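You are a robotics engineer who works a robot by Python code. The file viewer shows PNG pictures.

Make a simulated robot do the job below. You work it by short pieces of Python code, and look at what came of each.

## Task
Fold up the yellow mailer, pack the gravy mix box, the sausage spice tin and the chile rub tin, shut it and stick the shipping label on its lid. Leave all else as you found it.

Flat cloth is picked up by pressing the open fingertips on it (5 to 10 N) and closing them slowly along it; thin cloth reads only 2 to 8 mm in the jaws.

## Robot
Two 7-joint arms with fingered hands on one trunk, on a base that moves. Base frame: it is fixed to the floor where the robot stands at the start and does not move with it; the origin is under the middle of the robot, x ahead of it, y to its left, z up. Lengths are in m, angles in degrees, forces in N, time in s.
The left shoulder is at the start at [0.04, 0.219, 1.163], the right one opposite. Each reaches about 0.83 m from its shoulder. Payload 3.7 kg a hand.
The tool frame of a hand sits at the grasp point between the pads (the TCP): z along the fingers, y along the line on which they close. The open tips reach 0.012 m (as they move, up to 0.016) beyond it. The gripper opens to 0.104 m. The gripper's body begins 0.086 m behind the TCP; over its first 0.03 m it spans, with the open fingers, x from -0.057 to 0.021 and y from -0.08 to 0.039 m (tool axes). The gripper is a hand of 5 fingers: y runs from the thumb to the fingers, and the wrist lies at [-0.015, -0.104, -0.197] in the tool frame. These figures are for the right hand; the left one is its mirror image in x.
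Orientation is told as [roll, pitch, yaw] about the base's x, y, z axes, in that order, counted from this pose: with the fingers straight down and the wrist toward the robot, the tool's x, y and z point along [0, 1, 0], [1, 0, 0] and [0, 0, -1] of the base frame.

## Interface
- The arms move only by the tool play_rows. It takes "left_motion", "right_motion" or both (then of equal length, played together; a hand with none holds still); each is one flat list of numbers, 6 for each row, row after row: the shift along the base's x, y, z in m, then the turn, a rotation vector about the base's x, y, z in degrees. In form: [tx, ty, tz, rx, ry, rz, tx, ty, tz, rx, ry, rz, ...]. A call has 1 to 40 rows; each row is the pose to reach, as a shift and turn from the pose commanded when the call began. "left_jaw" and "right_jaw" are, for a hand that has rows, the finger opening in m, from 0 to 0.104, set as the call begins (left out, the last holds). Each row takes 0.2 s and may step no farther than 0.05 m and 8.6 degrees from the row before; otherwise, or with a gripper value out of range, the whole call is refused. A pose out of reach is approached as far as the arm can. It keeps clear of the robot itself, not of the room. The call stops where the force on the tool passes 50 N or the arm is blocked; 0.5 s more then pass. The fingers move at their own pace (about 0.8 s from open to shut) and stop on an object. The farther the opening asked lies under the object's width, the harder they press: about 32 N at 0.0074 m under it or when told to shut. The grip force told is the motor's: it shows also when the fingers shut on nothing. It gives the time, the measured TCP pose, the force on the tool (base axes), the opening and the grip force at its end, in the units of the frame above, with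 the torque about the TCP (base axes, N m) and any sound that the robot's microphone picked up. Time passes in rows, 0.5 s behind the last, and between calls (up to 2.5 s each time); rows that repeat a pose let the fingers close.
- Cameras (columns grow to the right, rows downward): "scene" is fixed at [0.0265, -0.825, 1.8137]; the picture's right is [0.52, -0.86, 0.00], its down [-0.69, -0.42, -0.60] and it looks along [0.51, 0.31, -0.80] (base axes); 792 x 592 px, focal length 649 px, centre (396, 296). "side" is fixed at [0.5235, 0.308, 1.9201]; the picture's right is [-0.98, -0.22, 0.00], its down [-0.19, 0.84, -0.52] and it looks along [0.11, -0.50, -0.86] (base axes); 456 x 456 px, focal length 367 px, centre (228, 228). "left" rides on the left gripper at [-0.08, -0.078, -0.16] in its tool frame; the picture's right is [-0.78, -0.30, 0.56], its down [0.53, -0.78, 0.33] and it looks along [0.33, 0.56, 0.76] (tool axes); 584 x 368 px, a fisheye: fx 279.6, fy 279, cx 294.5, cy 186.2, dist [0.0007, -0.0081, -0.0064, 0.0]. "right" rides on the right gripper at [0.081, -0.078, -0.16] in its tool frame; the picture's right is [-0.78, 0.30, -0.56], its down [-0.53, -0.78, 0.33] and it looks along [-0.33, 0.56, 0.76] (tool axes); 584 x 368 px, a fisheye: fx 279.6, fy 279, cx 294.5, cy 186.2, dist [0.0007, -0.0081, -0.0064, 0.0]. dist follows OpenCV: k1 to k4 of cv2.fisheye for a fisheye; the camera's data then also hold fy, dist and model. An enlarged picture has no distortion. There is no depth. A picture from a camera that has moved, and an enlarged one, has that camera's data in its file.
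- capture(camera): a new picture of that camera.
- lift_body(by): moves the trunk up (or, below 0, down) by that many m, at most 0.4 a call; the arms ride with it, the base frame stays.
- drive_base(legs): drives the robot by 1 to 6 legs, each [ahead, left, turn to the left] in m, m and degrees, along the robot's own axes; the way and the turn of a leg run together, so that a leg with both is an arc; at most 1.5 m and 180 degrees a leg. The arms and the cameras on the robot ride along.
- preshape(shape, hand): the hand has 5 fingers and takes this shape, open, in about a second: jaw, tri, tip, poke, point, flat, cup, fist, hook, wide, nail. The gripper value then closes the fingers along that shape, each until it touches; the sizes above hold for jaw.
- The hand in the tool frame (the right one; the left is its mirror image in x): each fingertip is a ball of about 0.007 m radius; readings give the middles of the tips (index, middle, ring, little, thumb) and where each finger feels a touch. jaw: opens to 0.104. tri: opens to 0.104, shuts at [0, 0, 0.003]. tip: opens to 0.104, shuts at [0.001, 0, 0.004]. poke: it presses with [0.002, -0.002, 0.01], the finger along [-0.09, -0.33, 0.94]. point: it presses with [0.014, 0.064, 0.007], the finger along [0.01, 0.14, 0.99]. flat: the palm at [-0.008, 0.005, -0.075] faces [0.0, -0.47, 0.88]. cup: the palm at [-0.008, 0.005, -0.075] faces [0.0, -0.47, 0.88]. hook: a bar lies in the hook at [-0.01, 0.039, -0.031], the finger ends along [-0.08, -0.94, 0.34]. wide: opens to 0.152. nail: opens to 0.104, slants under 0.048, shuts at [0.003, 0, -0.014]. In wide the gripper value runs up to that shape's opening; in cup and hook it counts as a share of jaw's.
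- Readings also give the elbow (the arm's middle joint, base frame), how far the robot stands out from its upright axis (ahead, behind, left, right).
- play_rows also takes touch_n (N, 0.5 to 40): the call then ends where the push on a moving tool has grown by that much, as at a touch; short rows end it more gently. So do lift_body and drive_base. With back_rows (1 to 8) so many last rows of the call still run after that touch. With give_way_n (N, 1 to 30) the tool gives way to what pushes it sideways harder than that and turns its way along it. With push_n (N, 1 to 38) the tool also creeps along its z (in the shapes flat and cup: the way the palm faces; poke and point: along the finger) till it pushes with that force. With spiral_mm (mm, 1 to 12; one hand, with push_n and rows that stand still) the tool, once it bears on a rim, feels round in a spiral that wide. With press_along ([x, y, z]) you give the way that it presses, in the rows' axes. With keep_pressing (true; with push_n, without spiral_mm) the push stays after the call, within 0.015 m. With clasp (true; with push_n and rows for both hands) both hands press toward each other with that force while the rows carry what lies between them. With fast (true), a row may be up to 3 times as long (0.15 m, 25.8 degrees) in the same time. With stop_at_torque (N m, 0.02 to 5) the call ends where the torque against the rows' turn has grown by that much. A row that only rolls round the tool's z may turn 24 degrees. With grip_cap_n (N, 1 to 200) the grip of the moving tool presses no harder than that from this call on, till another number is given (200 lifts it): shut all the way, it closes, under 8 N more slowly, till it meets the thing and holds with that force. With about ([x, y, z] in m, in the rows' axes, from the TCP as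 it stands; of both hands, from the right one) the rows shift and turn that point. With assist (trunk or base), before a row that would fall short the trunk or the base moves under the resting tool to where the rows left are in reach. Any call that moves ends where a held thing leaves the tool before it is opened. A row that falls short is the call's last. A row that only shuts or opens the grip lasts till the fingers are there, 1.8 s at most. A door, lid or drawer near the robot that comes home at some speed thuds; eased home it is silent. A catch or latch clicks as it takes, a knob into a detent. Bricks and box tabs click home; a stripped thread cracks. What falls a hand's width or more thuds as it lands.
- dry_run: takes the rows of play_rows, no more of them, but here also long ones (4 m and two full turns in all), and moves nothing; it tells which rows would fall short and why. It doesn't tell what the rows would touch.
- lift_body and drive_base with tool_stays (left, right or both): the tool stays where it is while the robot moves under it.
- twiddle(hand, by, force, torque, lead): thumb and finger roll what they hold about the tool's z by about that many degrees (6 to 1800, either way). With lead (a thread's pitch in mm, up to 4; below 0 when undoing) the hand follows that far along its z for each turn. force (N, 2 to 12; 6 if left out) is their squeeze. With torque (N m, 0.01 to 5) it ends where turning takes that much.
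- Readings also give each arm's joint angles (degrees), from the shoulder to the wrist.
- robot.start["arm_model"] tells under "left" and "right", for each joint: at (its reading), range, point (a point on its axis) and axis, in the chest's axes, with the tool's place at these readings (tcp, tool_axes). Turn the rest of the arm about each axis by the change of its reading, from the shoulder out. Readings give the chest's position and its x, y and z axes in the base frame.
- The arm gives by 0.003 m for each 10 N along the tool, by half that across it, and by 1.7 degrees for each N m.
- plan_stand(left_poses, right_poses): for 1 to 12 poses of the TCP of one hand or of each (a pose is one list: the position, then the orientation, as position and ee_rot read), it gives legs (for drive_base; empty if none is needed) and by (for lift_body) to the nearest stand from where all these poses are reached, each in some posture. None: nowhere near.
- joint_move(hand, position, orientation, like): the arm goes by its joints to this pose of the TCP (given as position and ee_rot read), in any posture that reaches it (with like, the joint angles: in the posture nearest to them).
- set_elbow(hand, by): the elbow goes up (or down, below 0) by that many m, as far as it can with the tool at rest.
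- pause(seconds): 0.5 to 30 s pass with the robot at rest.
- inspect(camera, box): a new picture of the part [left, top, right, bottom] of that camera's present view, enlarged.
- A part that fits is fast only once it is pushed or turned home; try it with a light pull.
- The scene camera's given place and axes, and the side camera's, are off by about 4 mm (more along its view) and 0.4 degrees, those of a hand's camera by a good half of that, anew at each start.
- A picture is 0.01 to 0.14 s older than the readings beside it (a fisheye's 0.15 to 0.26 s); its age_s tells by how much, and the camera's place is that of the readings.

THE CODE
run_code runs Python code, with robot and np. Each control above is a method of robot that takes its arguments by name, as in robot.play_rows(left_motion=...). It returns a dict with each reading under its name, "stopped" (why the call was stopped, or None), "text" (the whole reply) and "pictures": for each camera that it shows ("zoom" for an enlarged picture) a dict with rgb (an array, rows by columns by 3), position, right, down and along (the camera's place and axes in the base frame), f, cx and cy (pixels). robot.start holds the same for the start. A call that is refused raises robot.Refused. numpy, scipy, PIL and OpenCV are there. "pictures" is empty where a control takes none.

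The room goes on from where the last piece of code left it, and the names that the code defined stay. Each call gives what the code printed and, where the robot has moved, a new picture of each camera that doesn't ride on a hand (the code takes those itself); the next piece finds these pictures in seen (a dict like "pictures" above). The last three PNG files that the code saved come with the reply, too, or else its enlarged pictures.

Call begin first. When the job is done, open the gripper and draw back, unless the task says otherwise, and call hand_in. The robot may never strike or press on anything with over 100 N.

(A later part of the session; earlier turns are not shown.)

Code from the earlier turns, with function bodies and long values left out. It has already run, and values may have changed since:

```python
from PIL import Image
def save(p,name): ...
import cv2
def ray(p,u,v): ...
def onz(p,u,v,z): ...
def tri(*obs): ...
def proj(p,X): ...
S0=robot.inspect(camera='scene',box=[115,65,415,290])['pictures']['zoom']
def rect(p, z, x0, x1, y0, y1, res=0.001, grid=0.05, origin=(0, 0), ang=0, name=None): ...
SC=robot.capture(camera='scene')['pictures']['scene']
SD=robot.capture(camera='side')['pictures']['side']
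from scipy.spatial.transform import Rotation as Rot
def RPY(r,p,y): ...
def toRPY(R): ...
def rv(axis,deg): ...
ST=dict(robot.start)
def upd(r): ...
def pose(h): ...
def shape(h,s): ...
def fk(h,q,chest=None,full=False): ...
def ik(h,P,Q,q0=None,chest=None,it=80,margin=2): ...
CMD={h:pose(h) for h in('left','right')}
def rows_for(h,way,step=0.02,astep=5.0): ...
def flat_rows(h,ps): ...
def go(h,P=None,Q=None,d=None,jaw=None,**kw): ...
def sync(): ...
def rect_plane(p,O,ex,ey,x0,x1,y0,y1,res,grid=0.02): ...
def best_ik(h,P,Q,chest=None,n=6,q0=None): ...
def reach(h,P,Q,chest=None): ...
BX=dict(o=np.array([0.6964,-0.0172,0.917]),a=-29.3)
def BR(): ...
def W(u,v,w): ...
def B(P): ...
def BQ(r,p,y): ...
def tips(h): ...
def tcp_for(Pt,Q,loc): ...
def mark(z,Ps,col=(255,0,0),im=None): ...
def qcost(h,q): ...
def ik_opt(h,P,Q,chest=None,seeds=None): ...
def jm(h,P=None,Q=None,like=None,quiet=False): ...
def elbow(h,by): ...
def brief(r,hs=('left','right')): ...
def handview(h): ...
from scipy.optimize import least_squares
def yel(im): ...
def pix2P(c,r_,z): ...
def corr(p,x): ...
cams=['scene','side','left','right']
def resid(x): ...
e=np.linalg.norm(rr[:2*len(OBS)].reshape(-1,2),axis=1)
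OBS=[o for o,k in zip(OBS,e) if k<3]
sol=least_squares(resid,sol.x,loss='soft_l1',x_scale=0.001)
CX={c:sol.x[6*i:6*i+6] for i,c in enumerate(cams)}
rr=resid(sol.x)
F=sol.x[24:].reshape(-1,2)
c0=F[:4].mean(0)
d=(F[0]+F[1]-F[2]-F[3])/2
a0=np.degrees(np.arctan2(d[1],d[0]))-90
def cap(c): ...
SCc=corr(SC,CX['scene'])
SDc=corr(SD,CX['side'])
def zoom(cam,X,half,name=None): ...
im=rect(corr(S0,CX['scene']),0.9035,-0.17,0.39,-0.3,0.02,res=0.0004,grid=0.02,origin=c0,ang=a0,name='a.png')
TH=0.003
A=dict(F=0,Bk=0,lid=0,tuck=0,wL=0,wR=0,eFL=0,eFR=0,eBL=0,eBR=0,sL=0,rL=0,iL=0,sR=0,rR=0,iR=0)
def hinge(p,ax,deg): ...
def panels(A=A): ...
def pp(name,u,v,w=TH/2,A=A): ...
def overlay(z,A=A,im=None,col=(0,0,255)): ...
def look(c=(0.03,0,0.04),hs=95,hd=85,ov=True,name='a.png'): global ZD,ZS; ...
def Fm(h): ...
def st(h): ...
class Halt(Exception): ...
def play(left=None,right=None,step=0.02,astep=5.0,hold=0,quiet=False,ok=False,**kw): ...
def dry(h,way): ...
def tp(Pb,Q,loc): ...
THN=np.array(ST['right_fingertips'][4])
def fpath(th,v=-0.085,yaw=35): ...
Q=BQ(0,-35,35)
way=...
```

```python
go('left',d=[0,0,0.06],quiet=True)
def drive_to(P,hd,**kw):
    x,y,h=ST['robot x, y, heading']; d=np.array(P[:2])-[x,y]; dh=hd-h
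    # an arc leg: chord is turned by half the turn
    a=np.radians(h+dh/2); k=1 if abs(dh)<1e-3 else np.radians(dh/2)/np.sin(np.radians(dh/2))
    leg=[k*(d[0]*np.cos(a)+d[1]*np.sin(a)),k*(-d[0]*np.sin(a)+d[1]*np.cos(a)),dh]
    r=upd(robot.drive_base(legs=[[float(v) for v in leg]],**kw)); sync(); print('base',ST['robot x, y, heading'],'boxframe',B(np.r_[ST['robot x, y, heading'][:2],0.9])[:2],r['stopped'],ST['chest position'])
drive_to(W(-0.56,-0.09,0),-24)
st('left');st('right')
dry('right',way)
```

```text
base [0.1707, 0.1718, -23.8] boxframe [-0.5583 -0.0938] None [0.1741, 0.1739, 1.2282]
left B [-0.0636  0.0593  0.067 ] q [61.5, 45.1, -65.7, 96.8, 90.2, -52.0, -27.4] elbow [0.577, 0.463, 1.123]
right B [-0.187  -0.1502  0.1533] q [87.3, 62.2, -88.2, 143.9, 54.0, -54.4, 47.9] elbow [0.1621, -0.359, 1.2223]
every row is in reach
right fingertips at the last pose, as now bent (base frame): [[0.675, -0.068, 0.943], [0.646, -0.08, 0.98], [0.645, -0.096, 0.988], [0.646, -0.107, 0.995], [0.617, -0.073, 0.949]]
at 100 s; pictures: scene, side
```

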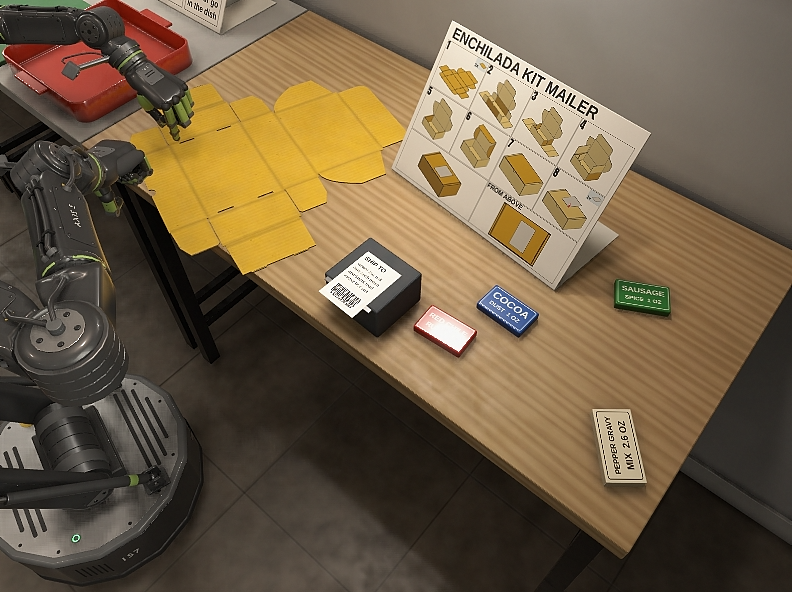

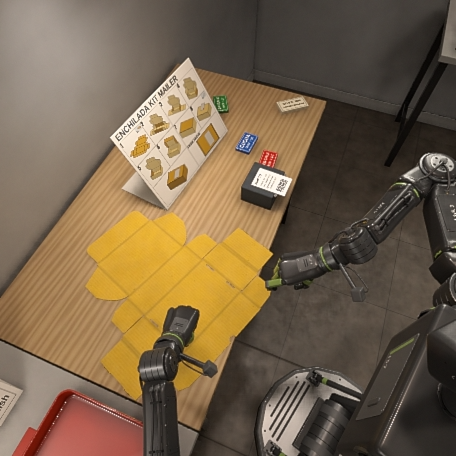

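```python
def hold_down(h,Pb,Q,force=10,z0=0.020):
    go(h,W(Pb[0],Pb[1],z0),Q,quiet=True)
    r=go(h,push_n=force,keep_pressing=True,press_along=[0,0,-1],hold=8); return r
go('left',W(0.015,0.045,0.06),BQ(0,-10,-55),quiet=True)
hold_down('left',(0.015,0.045),BQ(0,-10,-55)); st('left')
play(right=way[:3],quiet=True); play(right=way[3:4],step=0.005); st('right')
print(B(tips('right')[4]),B(tips('right')[0]))
z=zoom('scene',W(-0.12,-0.08,0),60); 
Image.fromarray(np.hstack([mark(z,tips('right')),cv2.resize(cap('right')['rgb'][:,100:484],(618,592))])).save('a.png')
```

```text
L p[0.738, 0.0055, 0.9139] r[-0.1, -10.7, -84.7] F[-2.2, 2.1, 11.7] w0.0002 g0.0 touch=[[-0.0053, 0.0026, 0.0098], None, None, None, None] 
left B [0.0171 0.0418 0.0139] q [59.8, 31.6, -65.4, 74.9, 86.8, -47.3, -32.2] elbow [0.584, 0.3966, 1.0936]
R p[0.5639, -0.0242, 0.8896] r[0.4, -35.0, 5.2] F[-0.2, 0.1, 0.0] w0.0435 g0.1 
right B [-0.1196 -0.07   -0.0104] q [44.0, 41.6, -89.5, 120.0, -28.5, -51.4, 86.2] elbow [0.2011, -0.2947, 1.05]
[-0.1467 -0.0879 -0.0144] [-0.1065 -0.0598  0.0183]
at 111 s; pictures: scene, side, a.png
```

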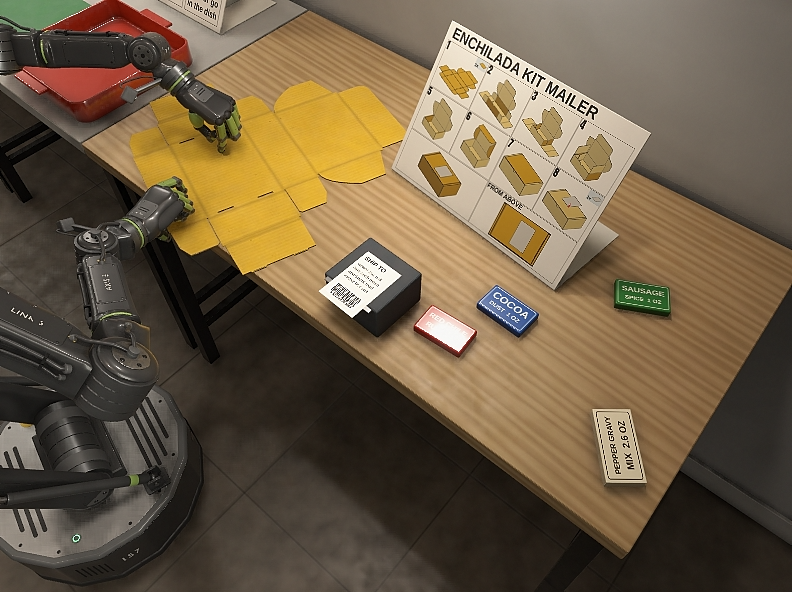

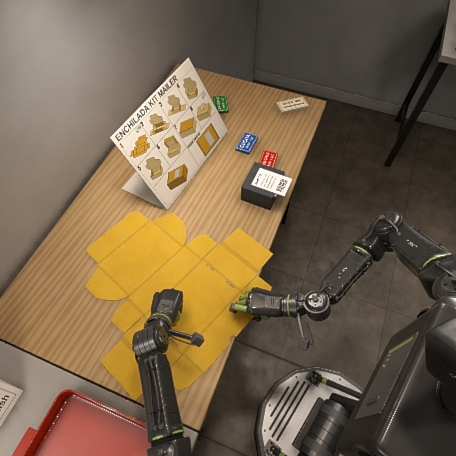

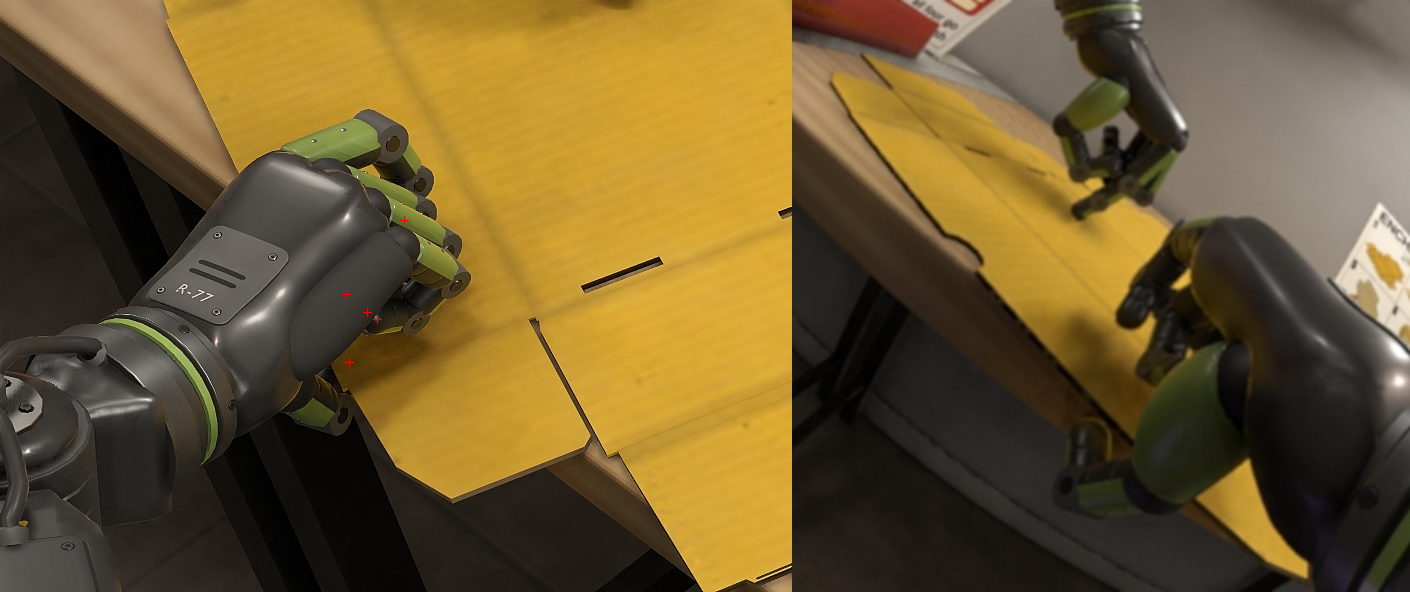

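```python
for t0,t1 in((0,20),(25,45),(50,70),(75,90)):
    r=play(right=[fpath(t) for t in range(t0,t1+1,5)],hold=3); print('   L',ST['left_contact_force'])
A['F']=90; look()
```

```text
R p[0.5709, -0.0289, 0.9139] r[0.2, -35.2, 5.3] F[-2.6, 0.7, -2.5] w0.0449 g0.1 touch=[None, None, None, None, [0.0014, -0.0261, -0.0187]] 
   L [0.4, -1.1, 9.8]
R p[0.5811, -0.0345, 0.9321] r[0.3, -28.9, 5.1] F[-4.3, 0.5, -4.5] w0.0443 g0.1 touch=[None, None, None, None, [-0.0016, -0.0257, -0.0177]] 
   L [1.6, -1.4, 11.1]
R p[0.5977, -0.042, 0.9436] r[0.3, -17.9, 5.3] F[-4.0, -0.9, -2.7] w0.0443 g0.0 touch=[None, None, None, None, [-0.0012, -0.0244, -0.0173]] 
   L [4.0, -1.6, 9.9]
R p[0.6131, -0.0519, 0.9459] r[0.1, -9.3, 5.2] F[-2.5, -0.6, -2.3] w0.0443 g0.1 touch=[None, None, None, None, [-0.0017, -0.0251, -0.0171]] 
   L [1.4, 0.2, 7.9]
at 118 s; pictures: scene, side, a.png
```

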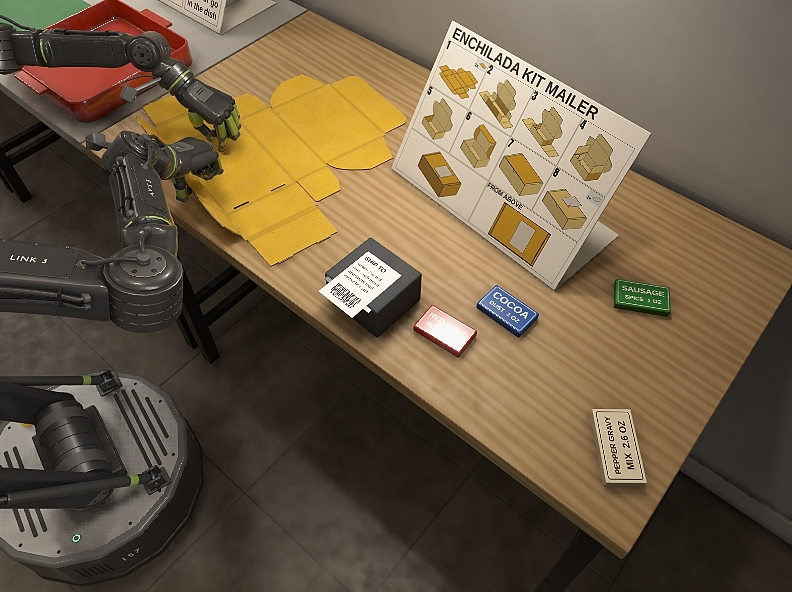

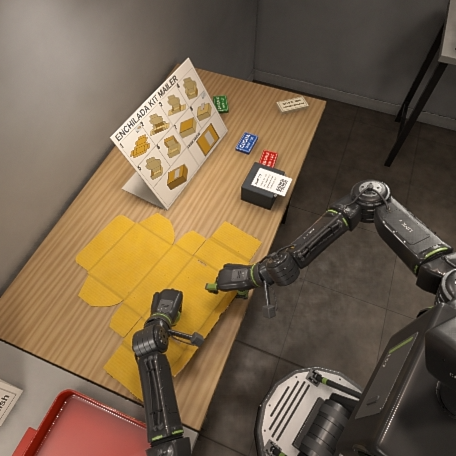

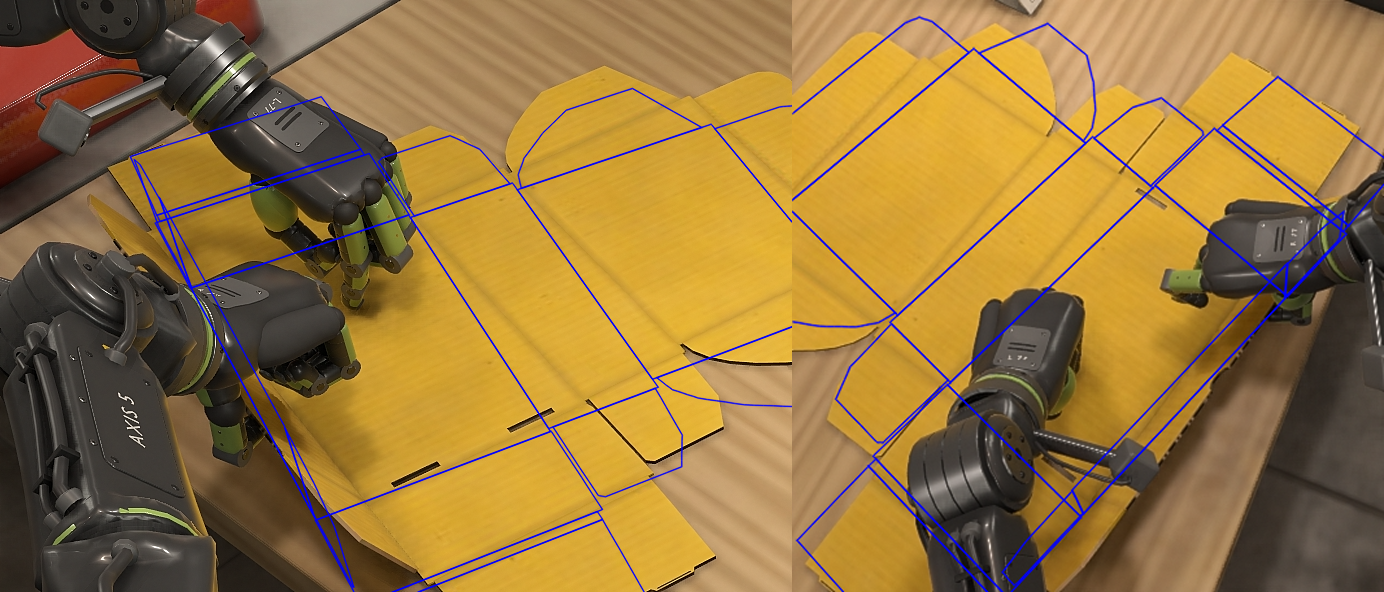

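```python
def fit(picks,free,quiet=False):
    # picks: (panel,(u,v[,w]),(x,y)) in the last look() image, or (panel,pt,(x,y),picture)
    def setp(x):
        for n,v in zip(free,x):
            if n=='x':BX['o'][0]=v/1000
            elif n=='y':BX['o'][1]=v/1000
            elif n=='a':BX['a']=v
            else:A[n]=v
    def f(x):
        setp(x); out=[]
        for pk in picks:
            n,pt,(px,py)=pk[:3]; pt=tuple(pt)+((TH,) if len(pt)==2 else ())
            if len(pk)>3: z=pk[3]
            elif px>=792: z=ZD; px=(px-792+.5)*456/592-.5; py=(py+.5)*456/592-.5
            else: z=ZS
            P=pp(n,*pt); out+=list((proj(z,P)[0]-[px,py])*np.linalg.norm(P-z['position'])/z['f']*1000)
        return np.array(out)
    x0=[BX['o'][0]*1000 if n=='x' else BX['o'][1]*1000 if n=='y' else BX['a'] if n=='a' else A[n] for n in free]
    s=least_squares(f,x0,loss='soft_l1'); setp(s.x)
    if not quiet: print(dict(zip(free,np.round(s.x,1))),'res mm',np.round(s.fun,1))
def redraw(name='a.png'):
    Image.fromarray(np.hstack([overlay(ZS),cv2.resize(overlay(ZD),(592,592),interpolation=cv2.INTER_CUBIC)])).save(name)
fit([('base',(-.041,-.1135),(415,475)),('base',(.041,-.1135),(530,420)),('iR',(.0712,-.279),(716,558)),('base',(.041,-.1135),(1151,199)),('iR',(.0712,-.279),(1232,54)),('eFL',(-.136,.19),(90,195))],['x','y','a','F'])
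redraw(); print(B(tips('right')[4]),B(tips('left')[0]))
```

```text
{'x': np.float64(715.8), 'y': np.float64(-30.4), 'a': np.float64(-22.8), 'F': np.float64(59.4)} res mm [-0.2  0.5 -0.   0.4 -1.4 -0.7 -0.4  0.7 -0.3 -0.9  1.3  1.1]
[-0.1158 -0.0739  0.0554] [0.0007 0.0457 0.012 ]
at 118 s; pictures: a.png
```

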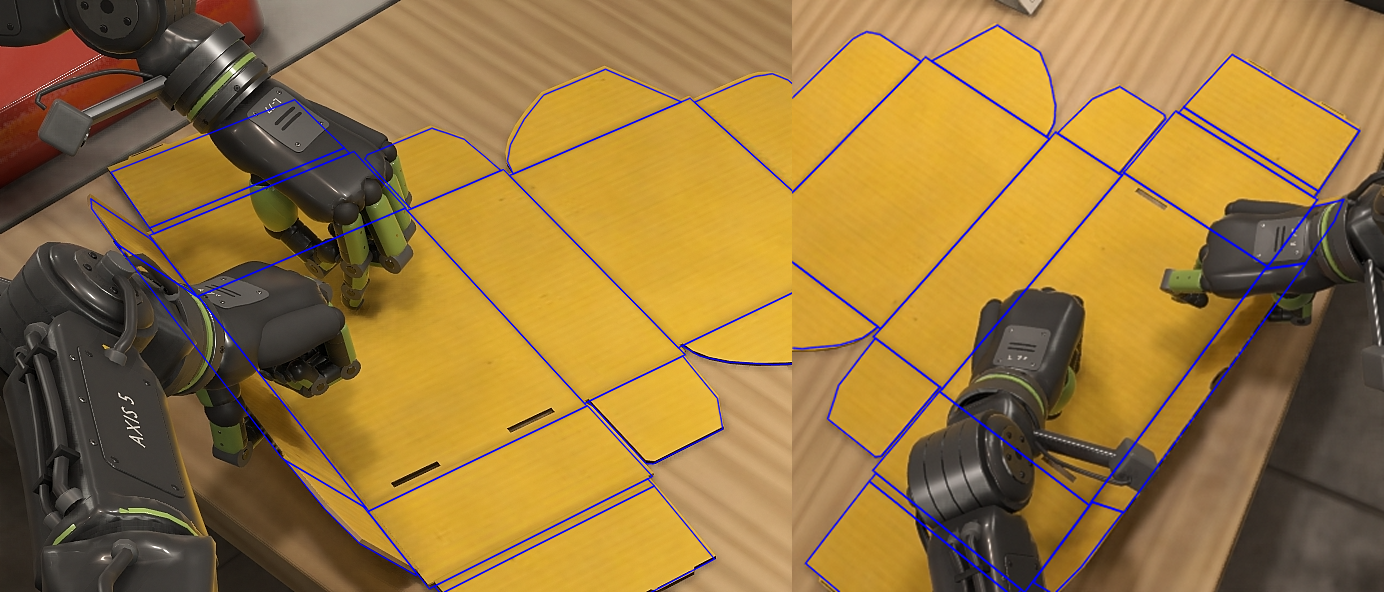

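```python
go('right',d=BR()@[-0.04,0,-0.015],step=0.008)
robot.pause(seconds=2); look(ov=False); print(B(tips('right')[4]),ST.get('right_touch'))
```

```text
R p[0.5767, -0.0361, 0.9325] r[0.1, -9.3, 5.2] F[-0.6, -0.2, -0.3] w0.0443 g0.0 
[-0.1555 -0.0734  0.042 ] [None, None, None, None, [-0.0017, -0.0251, -0.0171]]
at 122 s; pictures: scene, side, a.png
```

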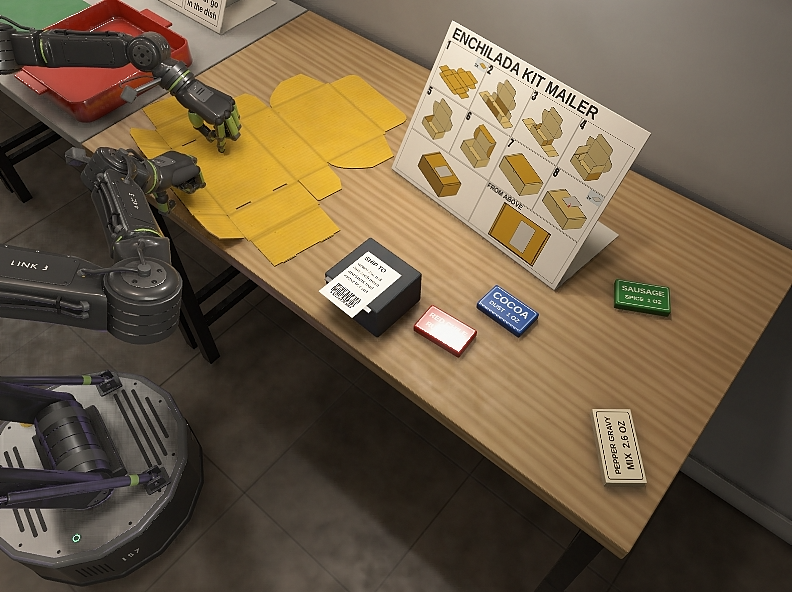

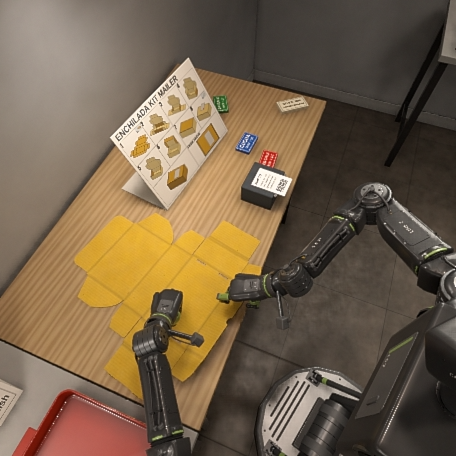

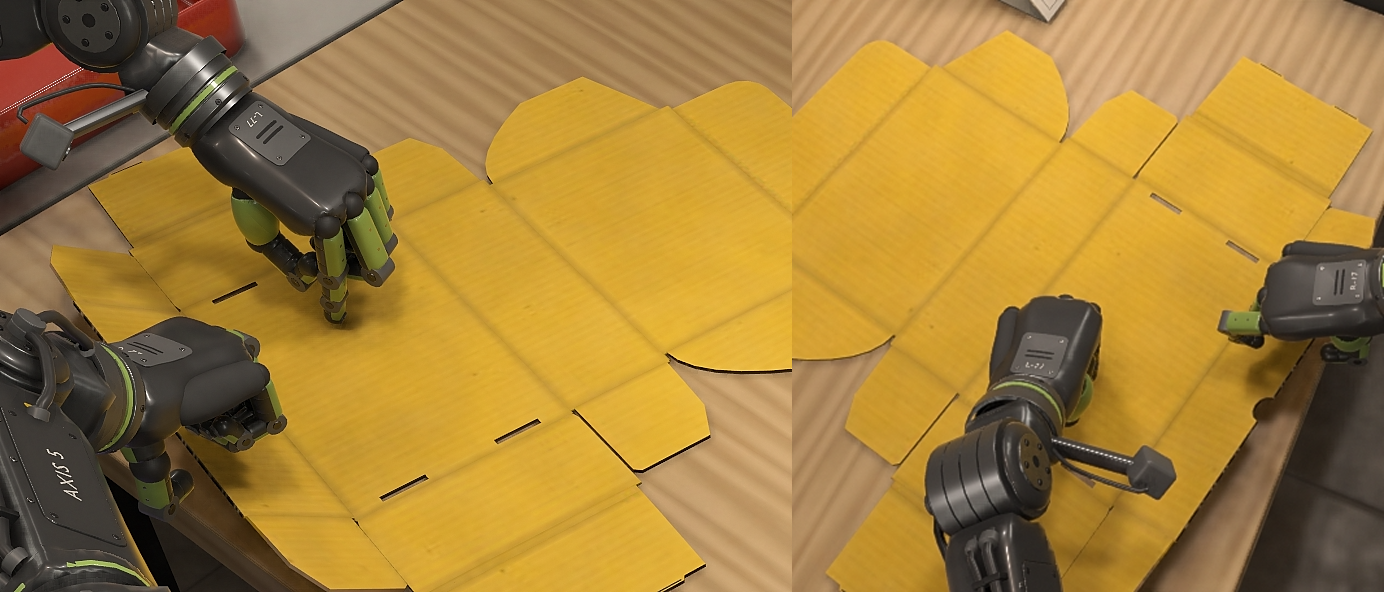

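```python
_upd=upd
def upd(r):
    for h in('left','right'):
        if h+'_position' in r and h+'_touch' not in r: ST.pop(h+'_touch',None)
    return _upd(r)
fit([('base',(-.041,-.1135),(403,488)),('base',(.041,-.1135),(517,431)),('iR',(.0712,-.279),(705,565)),('base',(.041,-.1135),(1166,203)),('base',(-.041,-.1135),(1243,251)),('base',(-.041,.1135),(234,292)),('eFL',(-.136,.19),(51,262)),('eFL',(-.084,.19),(131,254))][:7],['x','y','a','F'])
print(B(tips('right')[4]),B(tips('right')[0]))
z=cap('right'); Image.fromarray(overlay(z)).save('a.png')
```

```text
{'x': np.float64(716.5), 'y': np.float64(-32.9), 'a': np.float64(-21.7), 'F': np.float64(22.0)} res mm [ 0.2  0.3  0.2  0.6 -0.1  0.1 -0.3  0.6 -0.7  0.8  0.9  1.5 -0.3 -0. ]
[-0.1583 -0.0685  0.042 ] [-0.1046 -0.0415  0.0512]
at 122 s; pictures: a.png
```

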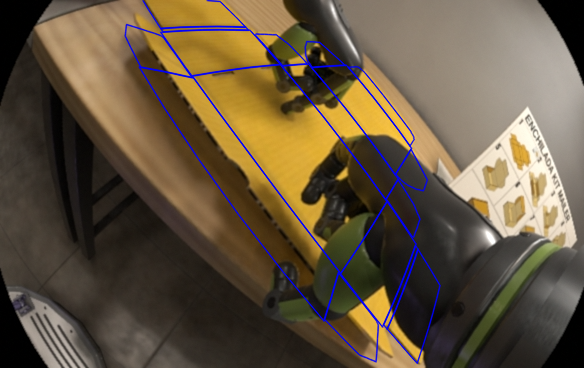

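```python
fit([('eFL',(-.136,.19),(55,246)),('eFL',(-.1485,.165),(51,262))],['F'])
Image.fromarray(overlay(z)).save('a.png')
```

```text
{'F': np.float64(34.3)} res mm [-0.7 -0.6  0.4  0.4]
at 122 s; pictures: a.png
```

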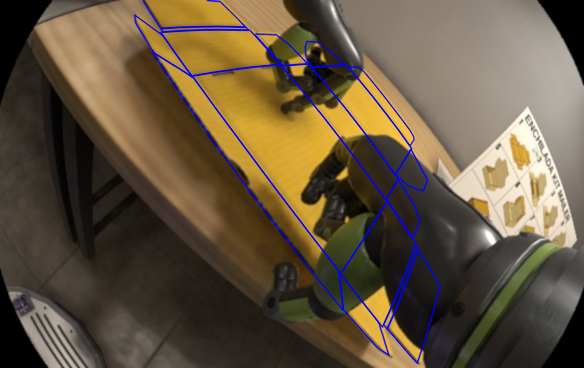

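```python
go('right',d=BR()@[-0.04,-0.02,0.04],quiet=True)
go('left',d=[0,0,0.07],quiet=True)
shape('left','wide'); print(ST['left_fingertips'],ST['left_gripper_width'])
go('left',jaw=0.135,hold=4,quiet=True); print(ST['left_fingertips'],ST['left_gripper_width'])
Q=BQ(0,0,-85)
go('left',W(0.012,0.0,0.06),Q,quiet=True); st('left')
print([B(t) for t in tips('left')])
```

```text
OFF left 0.0085 0.4
L p[0.7365, 0.0081, 0.976] r[0.0, -10.3, -84.8] F[0.5, 0.5, -0.5] w0.0002 g0.1 
Traceback (most recent call last):
  File "code33", line 3, in <module>
    go('left',d=[0,0,0.07],quiet=True)
    ~~^^^^^^^^^^^^^^^^^^^^^^^^^^^^^^^^
  File "code8", line 73, in go
    return play(**{h:[(P,Q)]},**kw)
  File "code25", line 21, in play
    if (bad or r['stopped']) and not ok: raise Halt()
                                         ^^^^^^^^^^^^
Halt
at 125 s; pictures: scene, side
```

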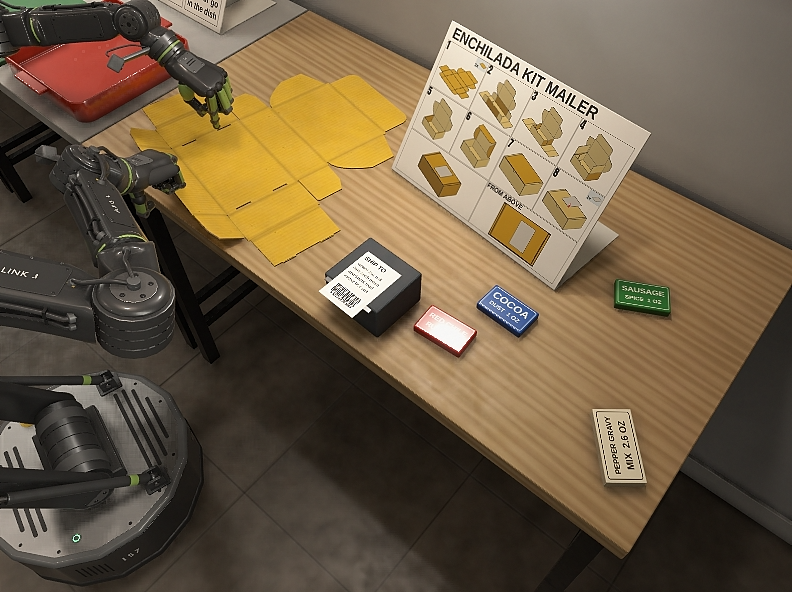

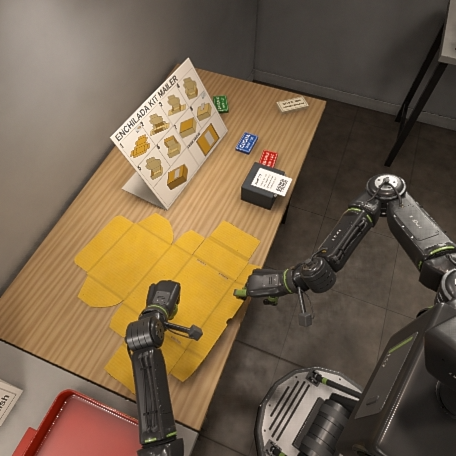

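```python
_play=play
def play(left=None,right=None,**kw):
    r=_play(left=left,right=right,**kw)
    for h,w in(('left',left),('right',right)):
        if w is not None and np.linalg.norm(ST[h+'_contact_force'])<1.8 and h+'_touch' not in ST and np.linalg.norm(CMD[h][0]-pose(h)[0])>0.002: CMD[h]=pose(h)
    return r
def release(h,d=(0,0,0.06)):
    P0,R0=CMD[h]; n=max(2,int(np.linalg.norm(d)/0.015))
    r=upd(robot.play_rows(**{h+'_motion':[float(x) for i in range(1,n+1) for x in np.r_[np.array(d)*i/n,0,0,0]]})); CMD[h]=pose(h)
    if r['stopped']: brief(r,[h]); raise Halt()
shape('left','wide'); print(ST['left_fingertips'],ST['left_gripper_width'])
go('left',jaw=0.135,hold=4,quiet=True); print(ST['left_fingertips'],ST['left_gripper_width'])
Q=BQ(0,0,-85)
go('left',W(0.012,0.0,0.06),Q,quiet=True); st('left')
print([B(t) for t in tips('left')])
```

```text
[[-0.0058, 0.081, -0.0126], [0.0106, 0.0765, -0.0102], [0.0291, 0.0771, -0.0124], [0.0481, 0.0696, -0.0306], [0.0008, -0.0798, -0.0116]] 0.1456
[[-0.0059, 0.0735, -0.0075], [0.011, 0.0746, -0.006], [0.0272, 0.0745, -0.0094], [0.0447, 0.0713, -0.0311], [0.0004, -0.0751, -0.0082]] 0.1348
left B [ 0.0115 -0.0007  0.0594] q [72.4, 15.4, -66.1, 54.1, 93.4, -70.9, -52.5] elbow [0.5995, 0.298, 1.1452]
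[array([ 0.012 , -0.0745,  0.0664]), array([ 0.0289, -0.0741,  0.0649]), array([ 0.045 , -0.0727,  0.0683]), array([ 0.0622, -0.0681,  0.09  ]), array([0.0055, 0.0741, 0.0681])]
at 130 s; pictures: scene, side
```

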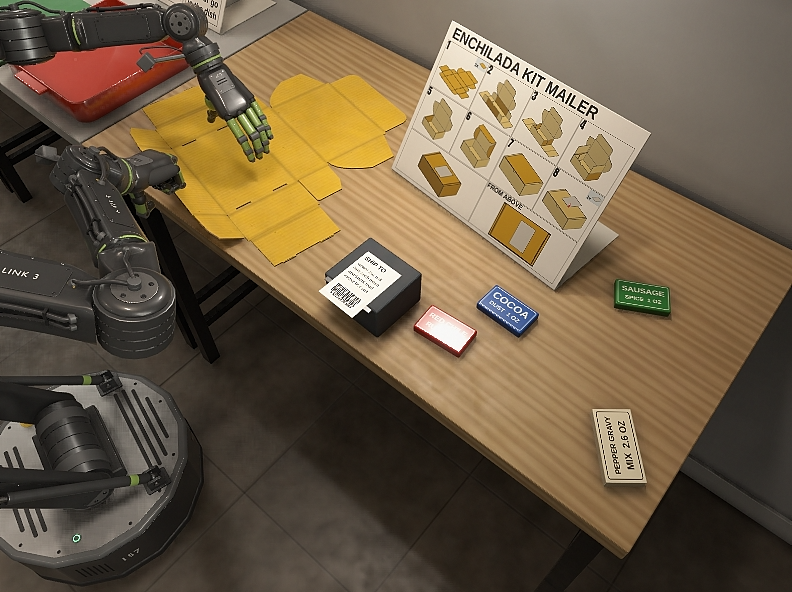

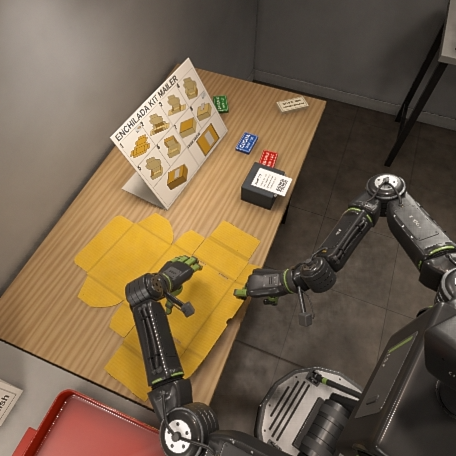

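```python
from scipy.optimize import brentq
from matplotlib.path import Path as MPath
MCP=np.array([[12,29,-79],[-9,33,-80],[-28,29,-83],[-46,20,-87]])/1000; LEN=np.array([[47,25,15],[51,29,17],[47,26,16],[38,21,15]])/1000
def hand_model(h,ft=None,shp=None):
    ft=np.array(ST[h+'_fingertips'] if ft is None else ft,float).copy(); shp=shp or ST[h+'_shape']
    if h=='left': ft[:,0]*=-1
    caps=[]
    for i,nm in enumerate(['idx','mid','ring','lit']):
        d=ft[i]-MCP[i]; D=np.linalg.norm(d); L=LEN[i]
        def ch(a): an=np.array([0,a,1.85*a]); return np.cumsum(np.c_[L*np.cos(an),L*np.sin(an)],0)
        a=0 if D>=L.sum() else brentq(lambda a:np.linalg.norm(ch(a)[-1])-D,0,2.1) if np.linalg.norm(ch(2.1)[-1])<D else 2.1
        c=ch(a); ph=np.arctan2(c[-1,1],c[-1,0]); c=c@np.array([[np.cos(ph),-np.sin(ph)],[np.sin(ph),np.cos(ph)]])
        e1=d/D; e2=np.cross([1,0,0],e1); e2/=np.linalg.norm(e2)
        J=[MCP[i],MCP[i]+c[0,0]*e1+c[0,1]*e2,MCP[i]+c[1,0]*e1+c[1,1]*e2,ft[i]]
        caps+=[(nm+'1',J[0],J[1],.0085),(nm+'2',J[1],J[2],.008),(nm+'3',J[2],J[3],.007)]
        caps.append(('palm',MCP[i]+[0,-.008,-.006],np.array([-.003-.009*i,-.045,-.116]),.013))
    C=np.array([.003,-.030,-.098])
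    M={'poke':[.008,-.041,-.049],'fist':[.008,-.041,-.049],'point':[.015,-.017,-.053],'flat':[.03,.003,-.075],'hook':[.03,-.002,-.072],'cup':[.03,.003,-.075]}.get(shp)
    if M is None: M=[0,np.interp(ft[4,1],[-.085,-.06,-.04,0],[-.058,-.050,-.045,-.042]),-.051]
    M=np.array(M); d=ft[4]-M; D=np.linalg.norm(d); l1,l2=.032,.025
    x=(D*D+l1*l1-l2*l2)/(2*D); y=np.sqrt(max(0,l1*l1-x*x)); e1=d/D; e2=np.cross([1,0,0],e1); e2/=np.linalg.norm(e2)
    IP=M+e1*min(x,l1)+e2*y
    caps+=[('th1',C*.8+M*.2,C*.25+M*.75,.016),('th2',M,IP,.0095),('th3',IP,ft[4],.008)]
    caps+=[('flange',np.array([-.015,-.066,-.146]),np.array([-.015,-.09,-.178]),.038),('wrist',np.array([-.015,-.104,-.197]),np.array([-.015,-.104,-.198]),.052),
           ('cam',np.array([.084,-.083,-.167]),np.array([.087,-.088,-.174]),.023),('strut',np.array([.02,-.088,-.174]),np.array([.085,-.088,-.174]),.008)]
    pts=[];rad=[];nms=[]
    for nm,a,b,r_ in caps:
        n=max(2,int(np.linalg.norm(b-a)/0.005)+1); pts.append(np.linspace(a,b,n)); rad+=[r_]*n; nms+=[nm]*n
    pts=np.vstack(pts)
    if h=='left': pts[:,0]*=-1
    return pts,np.array(rad),np.array(nms)
def hpts(h,ps=None,hm=None):
    p,R=ps if ps is not None else pose(h); pts,rad,nms=hm or hand_model(h); return p+pts@R.T,rad,nms
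def clear(h,ps=None,A=A,hm=None,thr=0.008,other=None,skip=()):
    P,rad,nms=hpts(h,ps,hm); Pb=(P-BX['o'])@BR(); T,poly=panels(A); out=[]
    for n in T:
        if n in skip: continue
        Ti=np.linalg.inv(T[n]); q=Pb@Ti[:3,:3].T+Ti[:3,3]; pl=np.array(poly[n]); ins=MPath(pl).contains_points(q[:,:2])
        a=pl;b=np.roll(pl,-1,0); ab=b-a; t=np.clip(((q[:,None,:2]-a)*ab).sum(-1)/(ab*ab).sum(-1),0,1)
        d2=np.linalg.norm(q[:,None,:2]-(a+t[...,None]*ab),axis=-1).min(1)*(~ins)
        d=np.hypot(d2,np.maximum(0,np.abs(q[:,2]-TH/2)-TH/2))-rad
        seen_=set()
        for k in np.argsort(d):
            if d[k]>thr or len(seen_)>=3: break
            if nms[k] not in seen_: seen_.add(nms[k]); out.append('%s-%s %d'%(nms[k],n,round(d[k]*1000)))
    k=np.argmin(Pb[:,2]-rad)
    if Pb[k,2]-rad[k]<thr: out.append('%s-table %d'%(nms[k],round((Pb[k,2]-rad[k])*1000)))
    o='left' if h=='right' else 'right'; P2,r2,n2=other or hpts(o)
    D=np.linalg.norm(P[:,None]-P2[None],axis=-1)-rad[:,None]-r2[None]; i,j=np.unravel_index(D.argmin(),D.shape)
    if D[i,j]<0.03: out.append('%s-other:%s %d'%(nms[i],n2[j],round(D[i,j]*1000)))
    return out
hold_down('left',(0.012,0.0),BQ(0,-1,-85),20,z0=0.008); print(ST['left_fingertips']); st('left')
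shape('right','point'); robot.pause(seconds=0.5); PT=np.array([0.014,0.0635,0.0])
def fpath(th,v=-0.02,yaw=30,r_=0.06):
    a=np.radians(th); off=0.0085
    u=-0.0775-r_*np.cos(a)-off*np.sin(a); w=0.0015+r_*np.sin(a)-off*np.cos(a)
    return tp((u,v,w),BQ(0,np.interp(th,[30,90,140],[-50,-40,-15]),yaw),PT)
for th in (34,60,90,110,125,140): print(th,clear('right',fpath(th),dict(A,F=th)))
z=zoom('scene',W(0,0,0.05),80); im=z['rgb'].copy()
for h in('left','right'):
    for u,v in proj(z,hpts(h)[0]): cv2.circle(im,(int(u),int(v)),1,(255,0,0),-1)
Image.fromarray(im).save('a.png')
```

```text
Traceback (most recent call last):
  File "code35", line 3, in <module>
    from matplotlib.path import Path as MPath
ModuleNotFoundError: No module named 'matplotlib'
at 130 s; pictures: none, as the robot has not moved
```

```python
from scipy.optimize import brentq
MCP=np.array([[12,29,-79],[-9,33,-80],[-28,29,-83],[-46,20,-87]])/1000; LEN=np.array([[47,25,15],[51,29,17],[47,26,16],[38,21,15]])/1000
def hand_model(h,ft=None,shp=None):
    ft=np.array(ST[h+'_fingertips'] if ft is None else ft,float).copy(); shp=shp or ST[h+'_shape']
    if h=='left': ft[:,0]*=-1
    caps=[]
    for i,nm in enumerate(['idx','mid','ring','lit']):
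        d=ft[i]-MCP[i]; D=np.linalg.norm(d); L=LEN[i]
        def ch(a): an=np.array([0,a,1.85*a]); return np.cumsum(np.c_[L*np.cos(an),L*np.sin(an)],0)
        a=0 if D>=L.sum() else brentq(lambda a:np.linalg.norm(ch(a)[-1])-D,0,2.1) if np.linalg.norm(ch(2.1)[-1])<D else 2.1
        c=ch(a); ph=np.arctan2(c[-1,1],c[-1,0]); c=c@np.array([[np.cos(ph),-np.sin(ph)],[np.sin(ph),np.cos(ph)]])
        e1=d/D; e2=np.cross([1,0,0],e1); e2/=np.linalg.norm(e2)
        J=[MCP[i],MCP[i]+c[0,0]*e1+c[0,1]*e2,MCP[i]+c[1,0]*e1+c[1,1]*e2,ft[i]]
        caps+=[(nm+'1',J[0],J[1],.0085),(nm+'2',J[1],J[2],.008),(nm+'3',J[2],J[3],.007)]
        caps.append(('palm',MCP[i]+[0,-.008,-.006],np.array([-.003-.009*i,-.045,-.116]),.013))
    C=np.array([.003,-.030,-.098])
    M={'poke':[.008,-.041,-.049],'fist':[.008,-.041,-.049],'point':[.015,-.017,-.053],'flat':[.03,.003,-.075],'hook':[.03,-.002,-.072],'cup':[.03,.003,-.075]}.get(shp)
    if M is None: M=[0,np.interp(ft[4,1],[-.085,-.06,-.04,0],[-.058,-.050,-.045,-.042]),-.051]
    M=np.array(M); d=ft[4]-M; D=np.linalg.norm(d); l1,l2=.032,.025
    x=(D*D+l1*l1-l2*l2)/(2*D); y=np.sqrt(max(0,l1*l1-x*x)); e1=d/D; e2=np.cross([1,0,0],e1); e2/=np.linalg.norm(e2)
    IP=M+e1*min(x,l1)+e2*y
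    caps+=[('th1',C*.8+M*.2,C*.25+M*.75,.016),('th2',M,IP,.0095),('th3',IP,ft[4],.008)]
    caps+=[('flange',np.array([-.015,-.066,-.146]),np.array([-.015,-.09,-.178]),.038),('wrist',np.array([-.015,-.104,-.197]),np.array([-.015,-.104,-.198]),.052),
           ('cam',np.array([.084,-.083,-.167]),np.array([.087,-.088,-.174]),.023),('strut',np.array([.02,-.088,-.174]),np.array([.085,-.088,-.174]),.008)]
    pts=[];rad=[];nms=[]
    for nm,a,b,r_ in caps:
        n=max(2,int(np.linalg.norm(b-a)/0.005)+1); pts.append(np.linspace(a,b,n)); rad+=[r_]*n; nms+=[nm]*n
    pts=np.vstack(pts)
    if h=='left': pts[:,0]*=-1
    return pts,np.array(rad),np.array(nms)
def hpts(h,ps=None,hm=None):
    p,R=ps if ps is not None else pose(h); pts,rad,nms=hm or hand_model(h); return p+pts@R.T,rad,nms
def clear(h,ps=None,A=A,hm=None,thr=0.008,other=None,skip=()):
    P,rad,nms=hpts(h,ps,hm); Pb=(P-BX['o'])@BR(); T,poly=panels(A); out=[]
    for n in T:
        if n in skip: continue
        Ti=np.linalg.inv(T[n]); q=Pb@Ti[:3,:3].T+Ti[:3,3]; pl=np.array(poly[n])
        a=pl;b=np.roll(pl,-1,0); ab=b-a; rel=q[:,None,:2]-a; t=np.clip((rel*ab).sum(-1)/(ab*ab).sum(-1),0,1)
        cr=ab[:,0]*rel[...,1]-ab[:,1]*rel[...,0]; ins=(cr>=0).all(1)|(cr<=0).all(1)
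        d2=np.linalg.norm(q[:,None,:2]-(a+t[...,None]*ab),axis=-1).min(1)*(~ins)
        d=np.hypot(d2,np.maximum(0,np.abs(q[:,2]-TH/2)-TH/2))-rad
        seen_=set()
        for k in np.argsort(d):
            if d[k]>thr or len(seen_)>=3: break
            if nms[k] not in seen_: seen_.add(nms[k]); out.append('%s-%s %d'%(nms[k],n,round(d[k]*1000)))
    k=np.argmin(Pb[:,2]-rad)
    if Pb[k,2]-rad[k]<thr: out.append('%s-table %d'%(nms[k],round((Pb[k,2]-rad[k])*1000)))
    o='left' if h=='right' else 'right'; P2,r2,n2=other or hpts(o)
    D=np.linalg.norm(P[:,None]-P2[None],axis=-1)-rad[:,None]-r2[None]; i,j=np.unravel_index(D.argmin(),D.shape)
    if D[i,j]<0.03: out.append('%s-other:%s %d'%(nms[i],n2[j],round(D[i,j]*1000)))
    return ', '.join(out)
hold_down('left',(0.012,0.0),BQ(0,-1,-85),20,z0=0.008); print(ST['left_fingertips']); st('left')
shape('right','point'); upd(robot.pause(seconds=0.5)); PT=np.array([0.014,0.0635,0.0])
def fpath(th,v=-0.02,yaw=30,r_=0.06):
    a=np.radians(th); off=0.0085
    u=-0.0775-r_*np.cos(a)-off*np.sin(a); w=0.0015+r_*np.sin(a)-off*np.cos(a)
    return tp((u,v,w),BQ(0,np.interp(th,[30,90,140],[-50,-40,-15]),yaw),PT)
for th in (34,60,90,110,125,140): print(th,clear('right',fpath(th),dict(A,F=th)))
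z=zoom('scene',W(0,0,0.05),80); im=z['rgb'].copy()
for h in('left','right'):
    for u,v in proj(z,hpts(h)[0]): cv2.circle(im,(int(u),int(v)),1,(255,0,0),-1)
Image.fromarray(im).save('a.png')
```

```text
L p[0.7295, -0.0396, 0.9018] r[0.6, -1.6, -106.7] F[-0.2, 3.7, 20.8] w0.1347 g0.0 touch=[None, [0.0081, 0.0799, 0.0007], None, None, [0.0005, -0.0763, -0.0028]] 
[[-0.0059, 0.0735, -0.0075], [0.0109, 0.0753, -0.0055], [0.0272, 0.0745, -0.0094], [0.0447, 0.0713, -0.0311], [0.0, -0.076, -0.0081]]
left B [ 0.0146 -0.0014  0.0018] q [67.9, 13.3, -66.9, 47.6, 94.9, -65.5, -60.2] elbow [0.5881, 0.29, 1.1163]
34 idx3-F 0, idx2-F 1, wrist-table -23
60 idx3-F 0, idx2-F 5
90 idx3-F 0
110 idx3-F 0
125 idx3-F 0
140 idx3-F 0
at 136 s; pictures: scene, side, a.png
```

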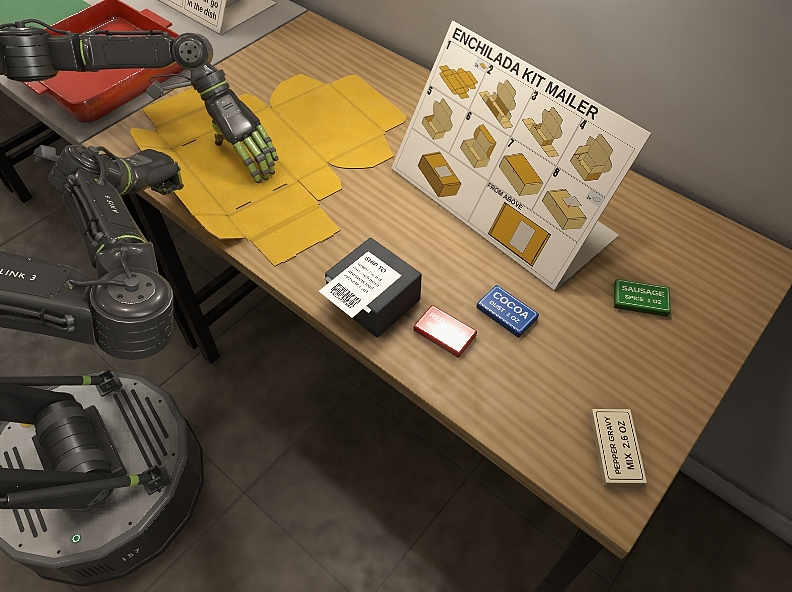

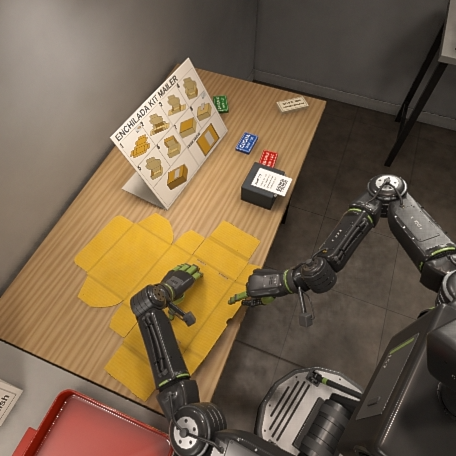

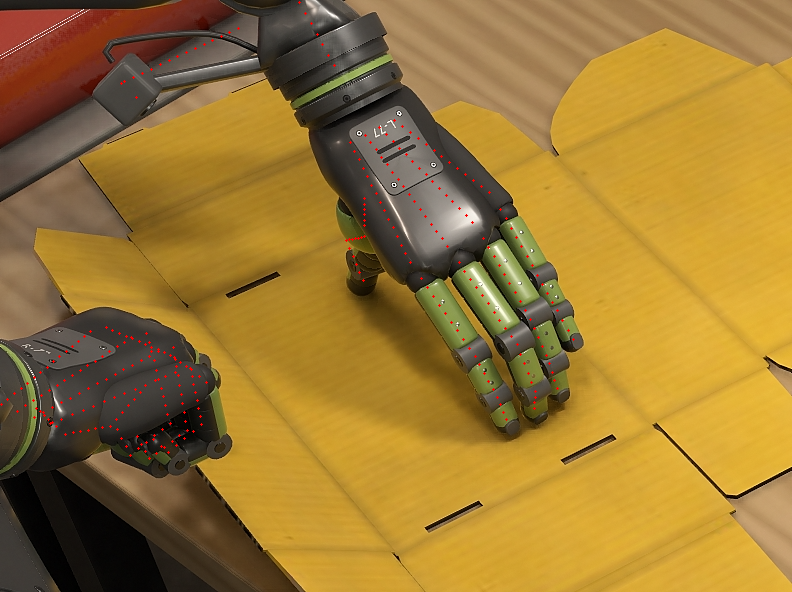

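```python
P,Q=fpath(30)
w0=[(P+BR()@[-0.04,0,0.04],Q),(P+BR()@[-0.035,0,0.0],Q)]
dry('right',w0+[fpath(t) for t in range(30,141,10)])
play(right=w0,quiet=True); st('right')
for t0,t1 in((30,60),(65,90),(95,115)):
    r=play(right=[fpath(t) for t in range(t0,t1+1,5)],hold=3,step=0.01); print('   L',ST['left_contact_force'],B(tips('right')[0]))
A['F']=115; look()
```

```text
every row is in reach
right fingertips at the last pose, as now bent (base frame): [[0.672, -0.039, 0.945], [0.594, -0.074, 0.982], [0.592, -0.09, 0.986], [0.593, -0.102, 0.99], [0.634, -0.04, 0.963]]
right B [-0.197  -0.0542 -0.0256] q [32.7, 45.1, -94.7, 116.8, -68.9, -52.2, 110.0] elbow [0.1514, -0.2884, 1.0274]
R p[0.5584, -0.0282, 0.9028] r[-0.4, -45.1, 8.8] F[-2.0, 1.4, -3.1] w0.0960 g0.1 touch=[[0.0106, 0.0674, 0.0054], None, None, None, None] 
   L [-0.3, 1.1, 19.2] [-0.1184 -0.0213  0.0462]
R p[0.5803, -0.0392, 0.9215] r[-0.4, -40.4, 8.8] F[-4.3, 1.5, -1.1] w0.0001 g0.0 touch=[[0.0117, 0.0725, 0.0037], None, None, None, None] 
   L [0.2, 2.1, 19.8] [-0.0878 -0.0187  0.0655]
R p[0.5974, -0.0491, 0.932] r[-0.2, -28.3, 8.9] F[-2.9, 2.7, 1.7] w0.0960 g0.1 touch=[[0.0102, 0.0694, 0.0047], None, None, None, None] 
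   L [0.1, 1.6, 20.0] [-0.0643 -0.0187  0.0621]
at 146 s; pictures: scene, side, a.png
```

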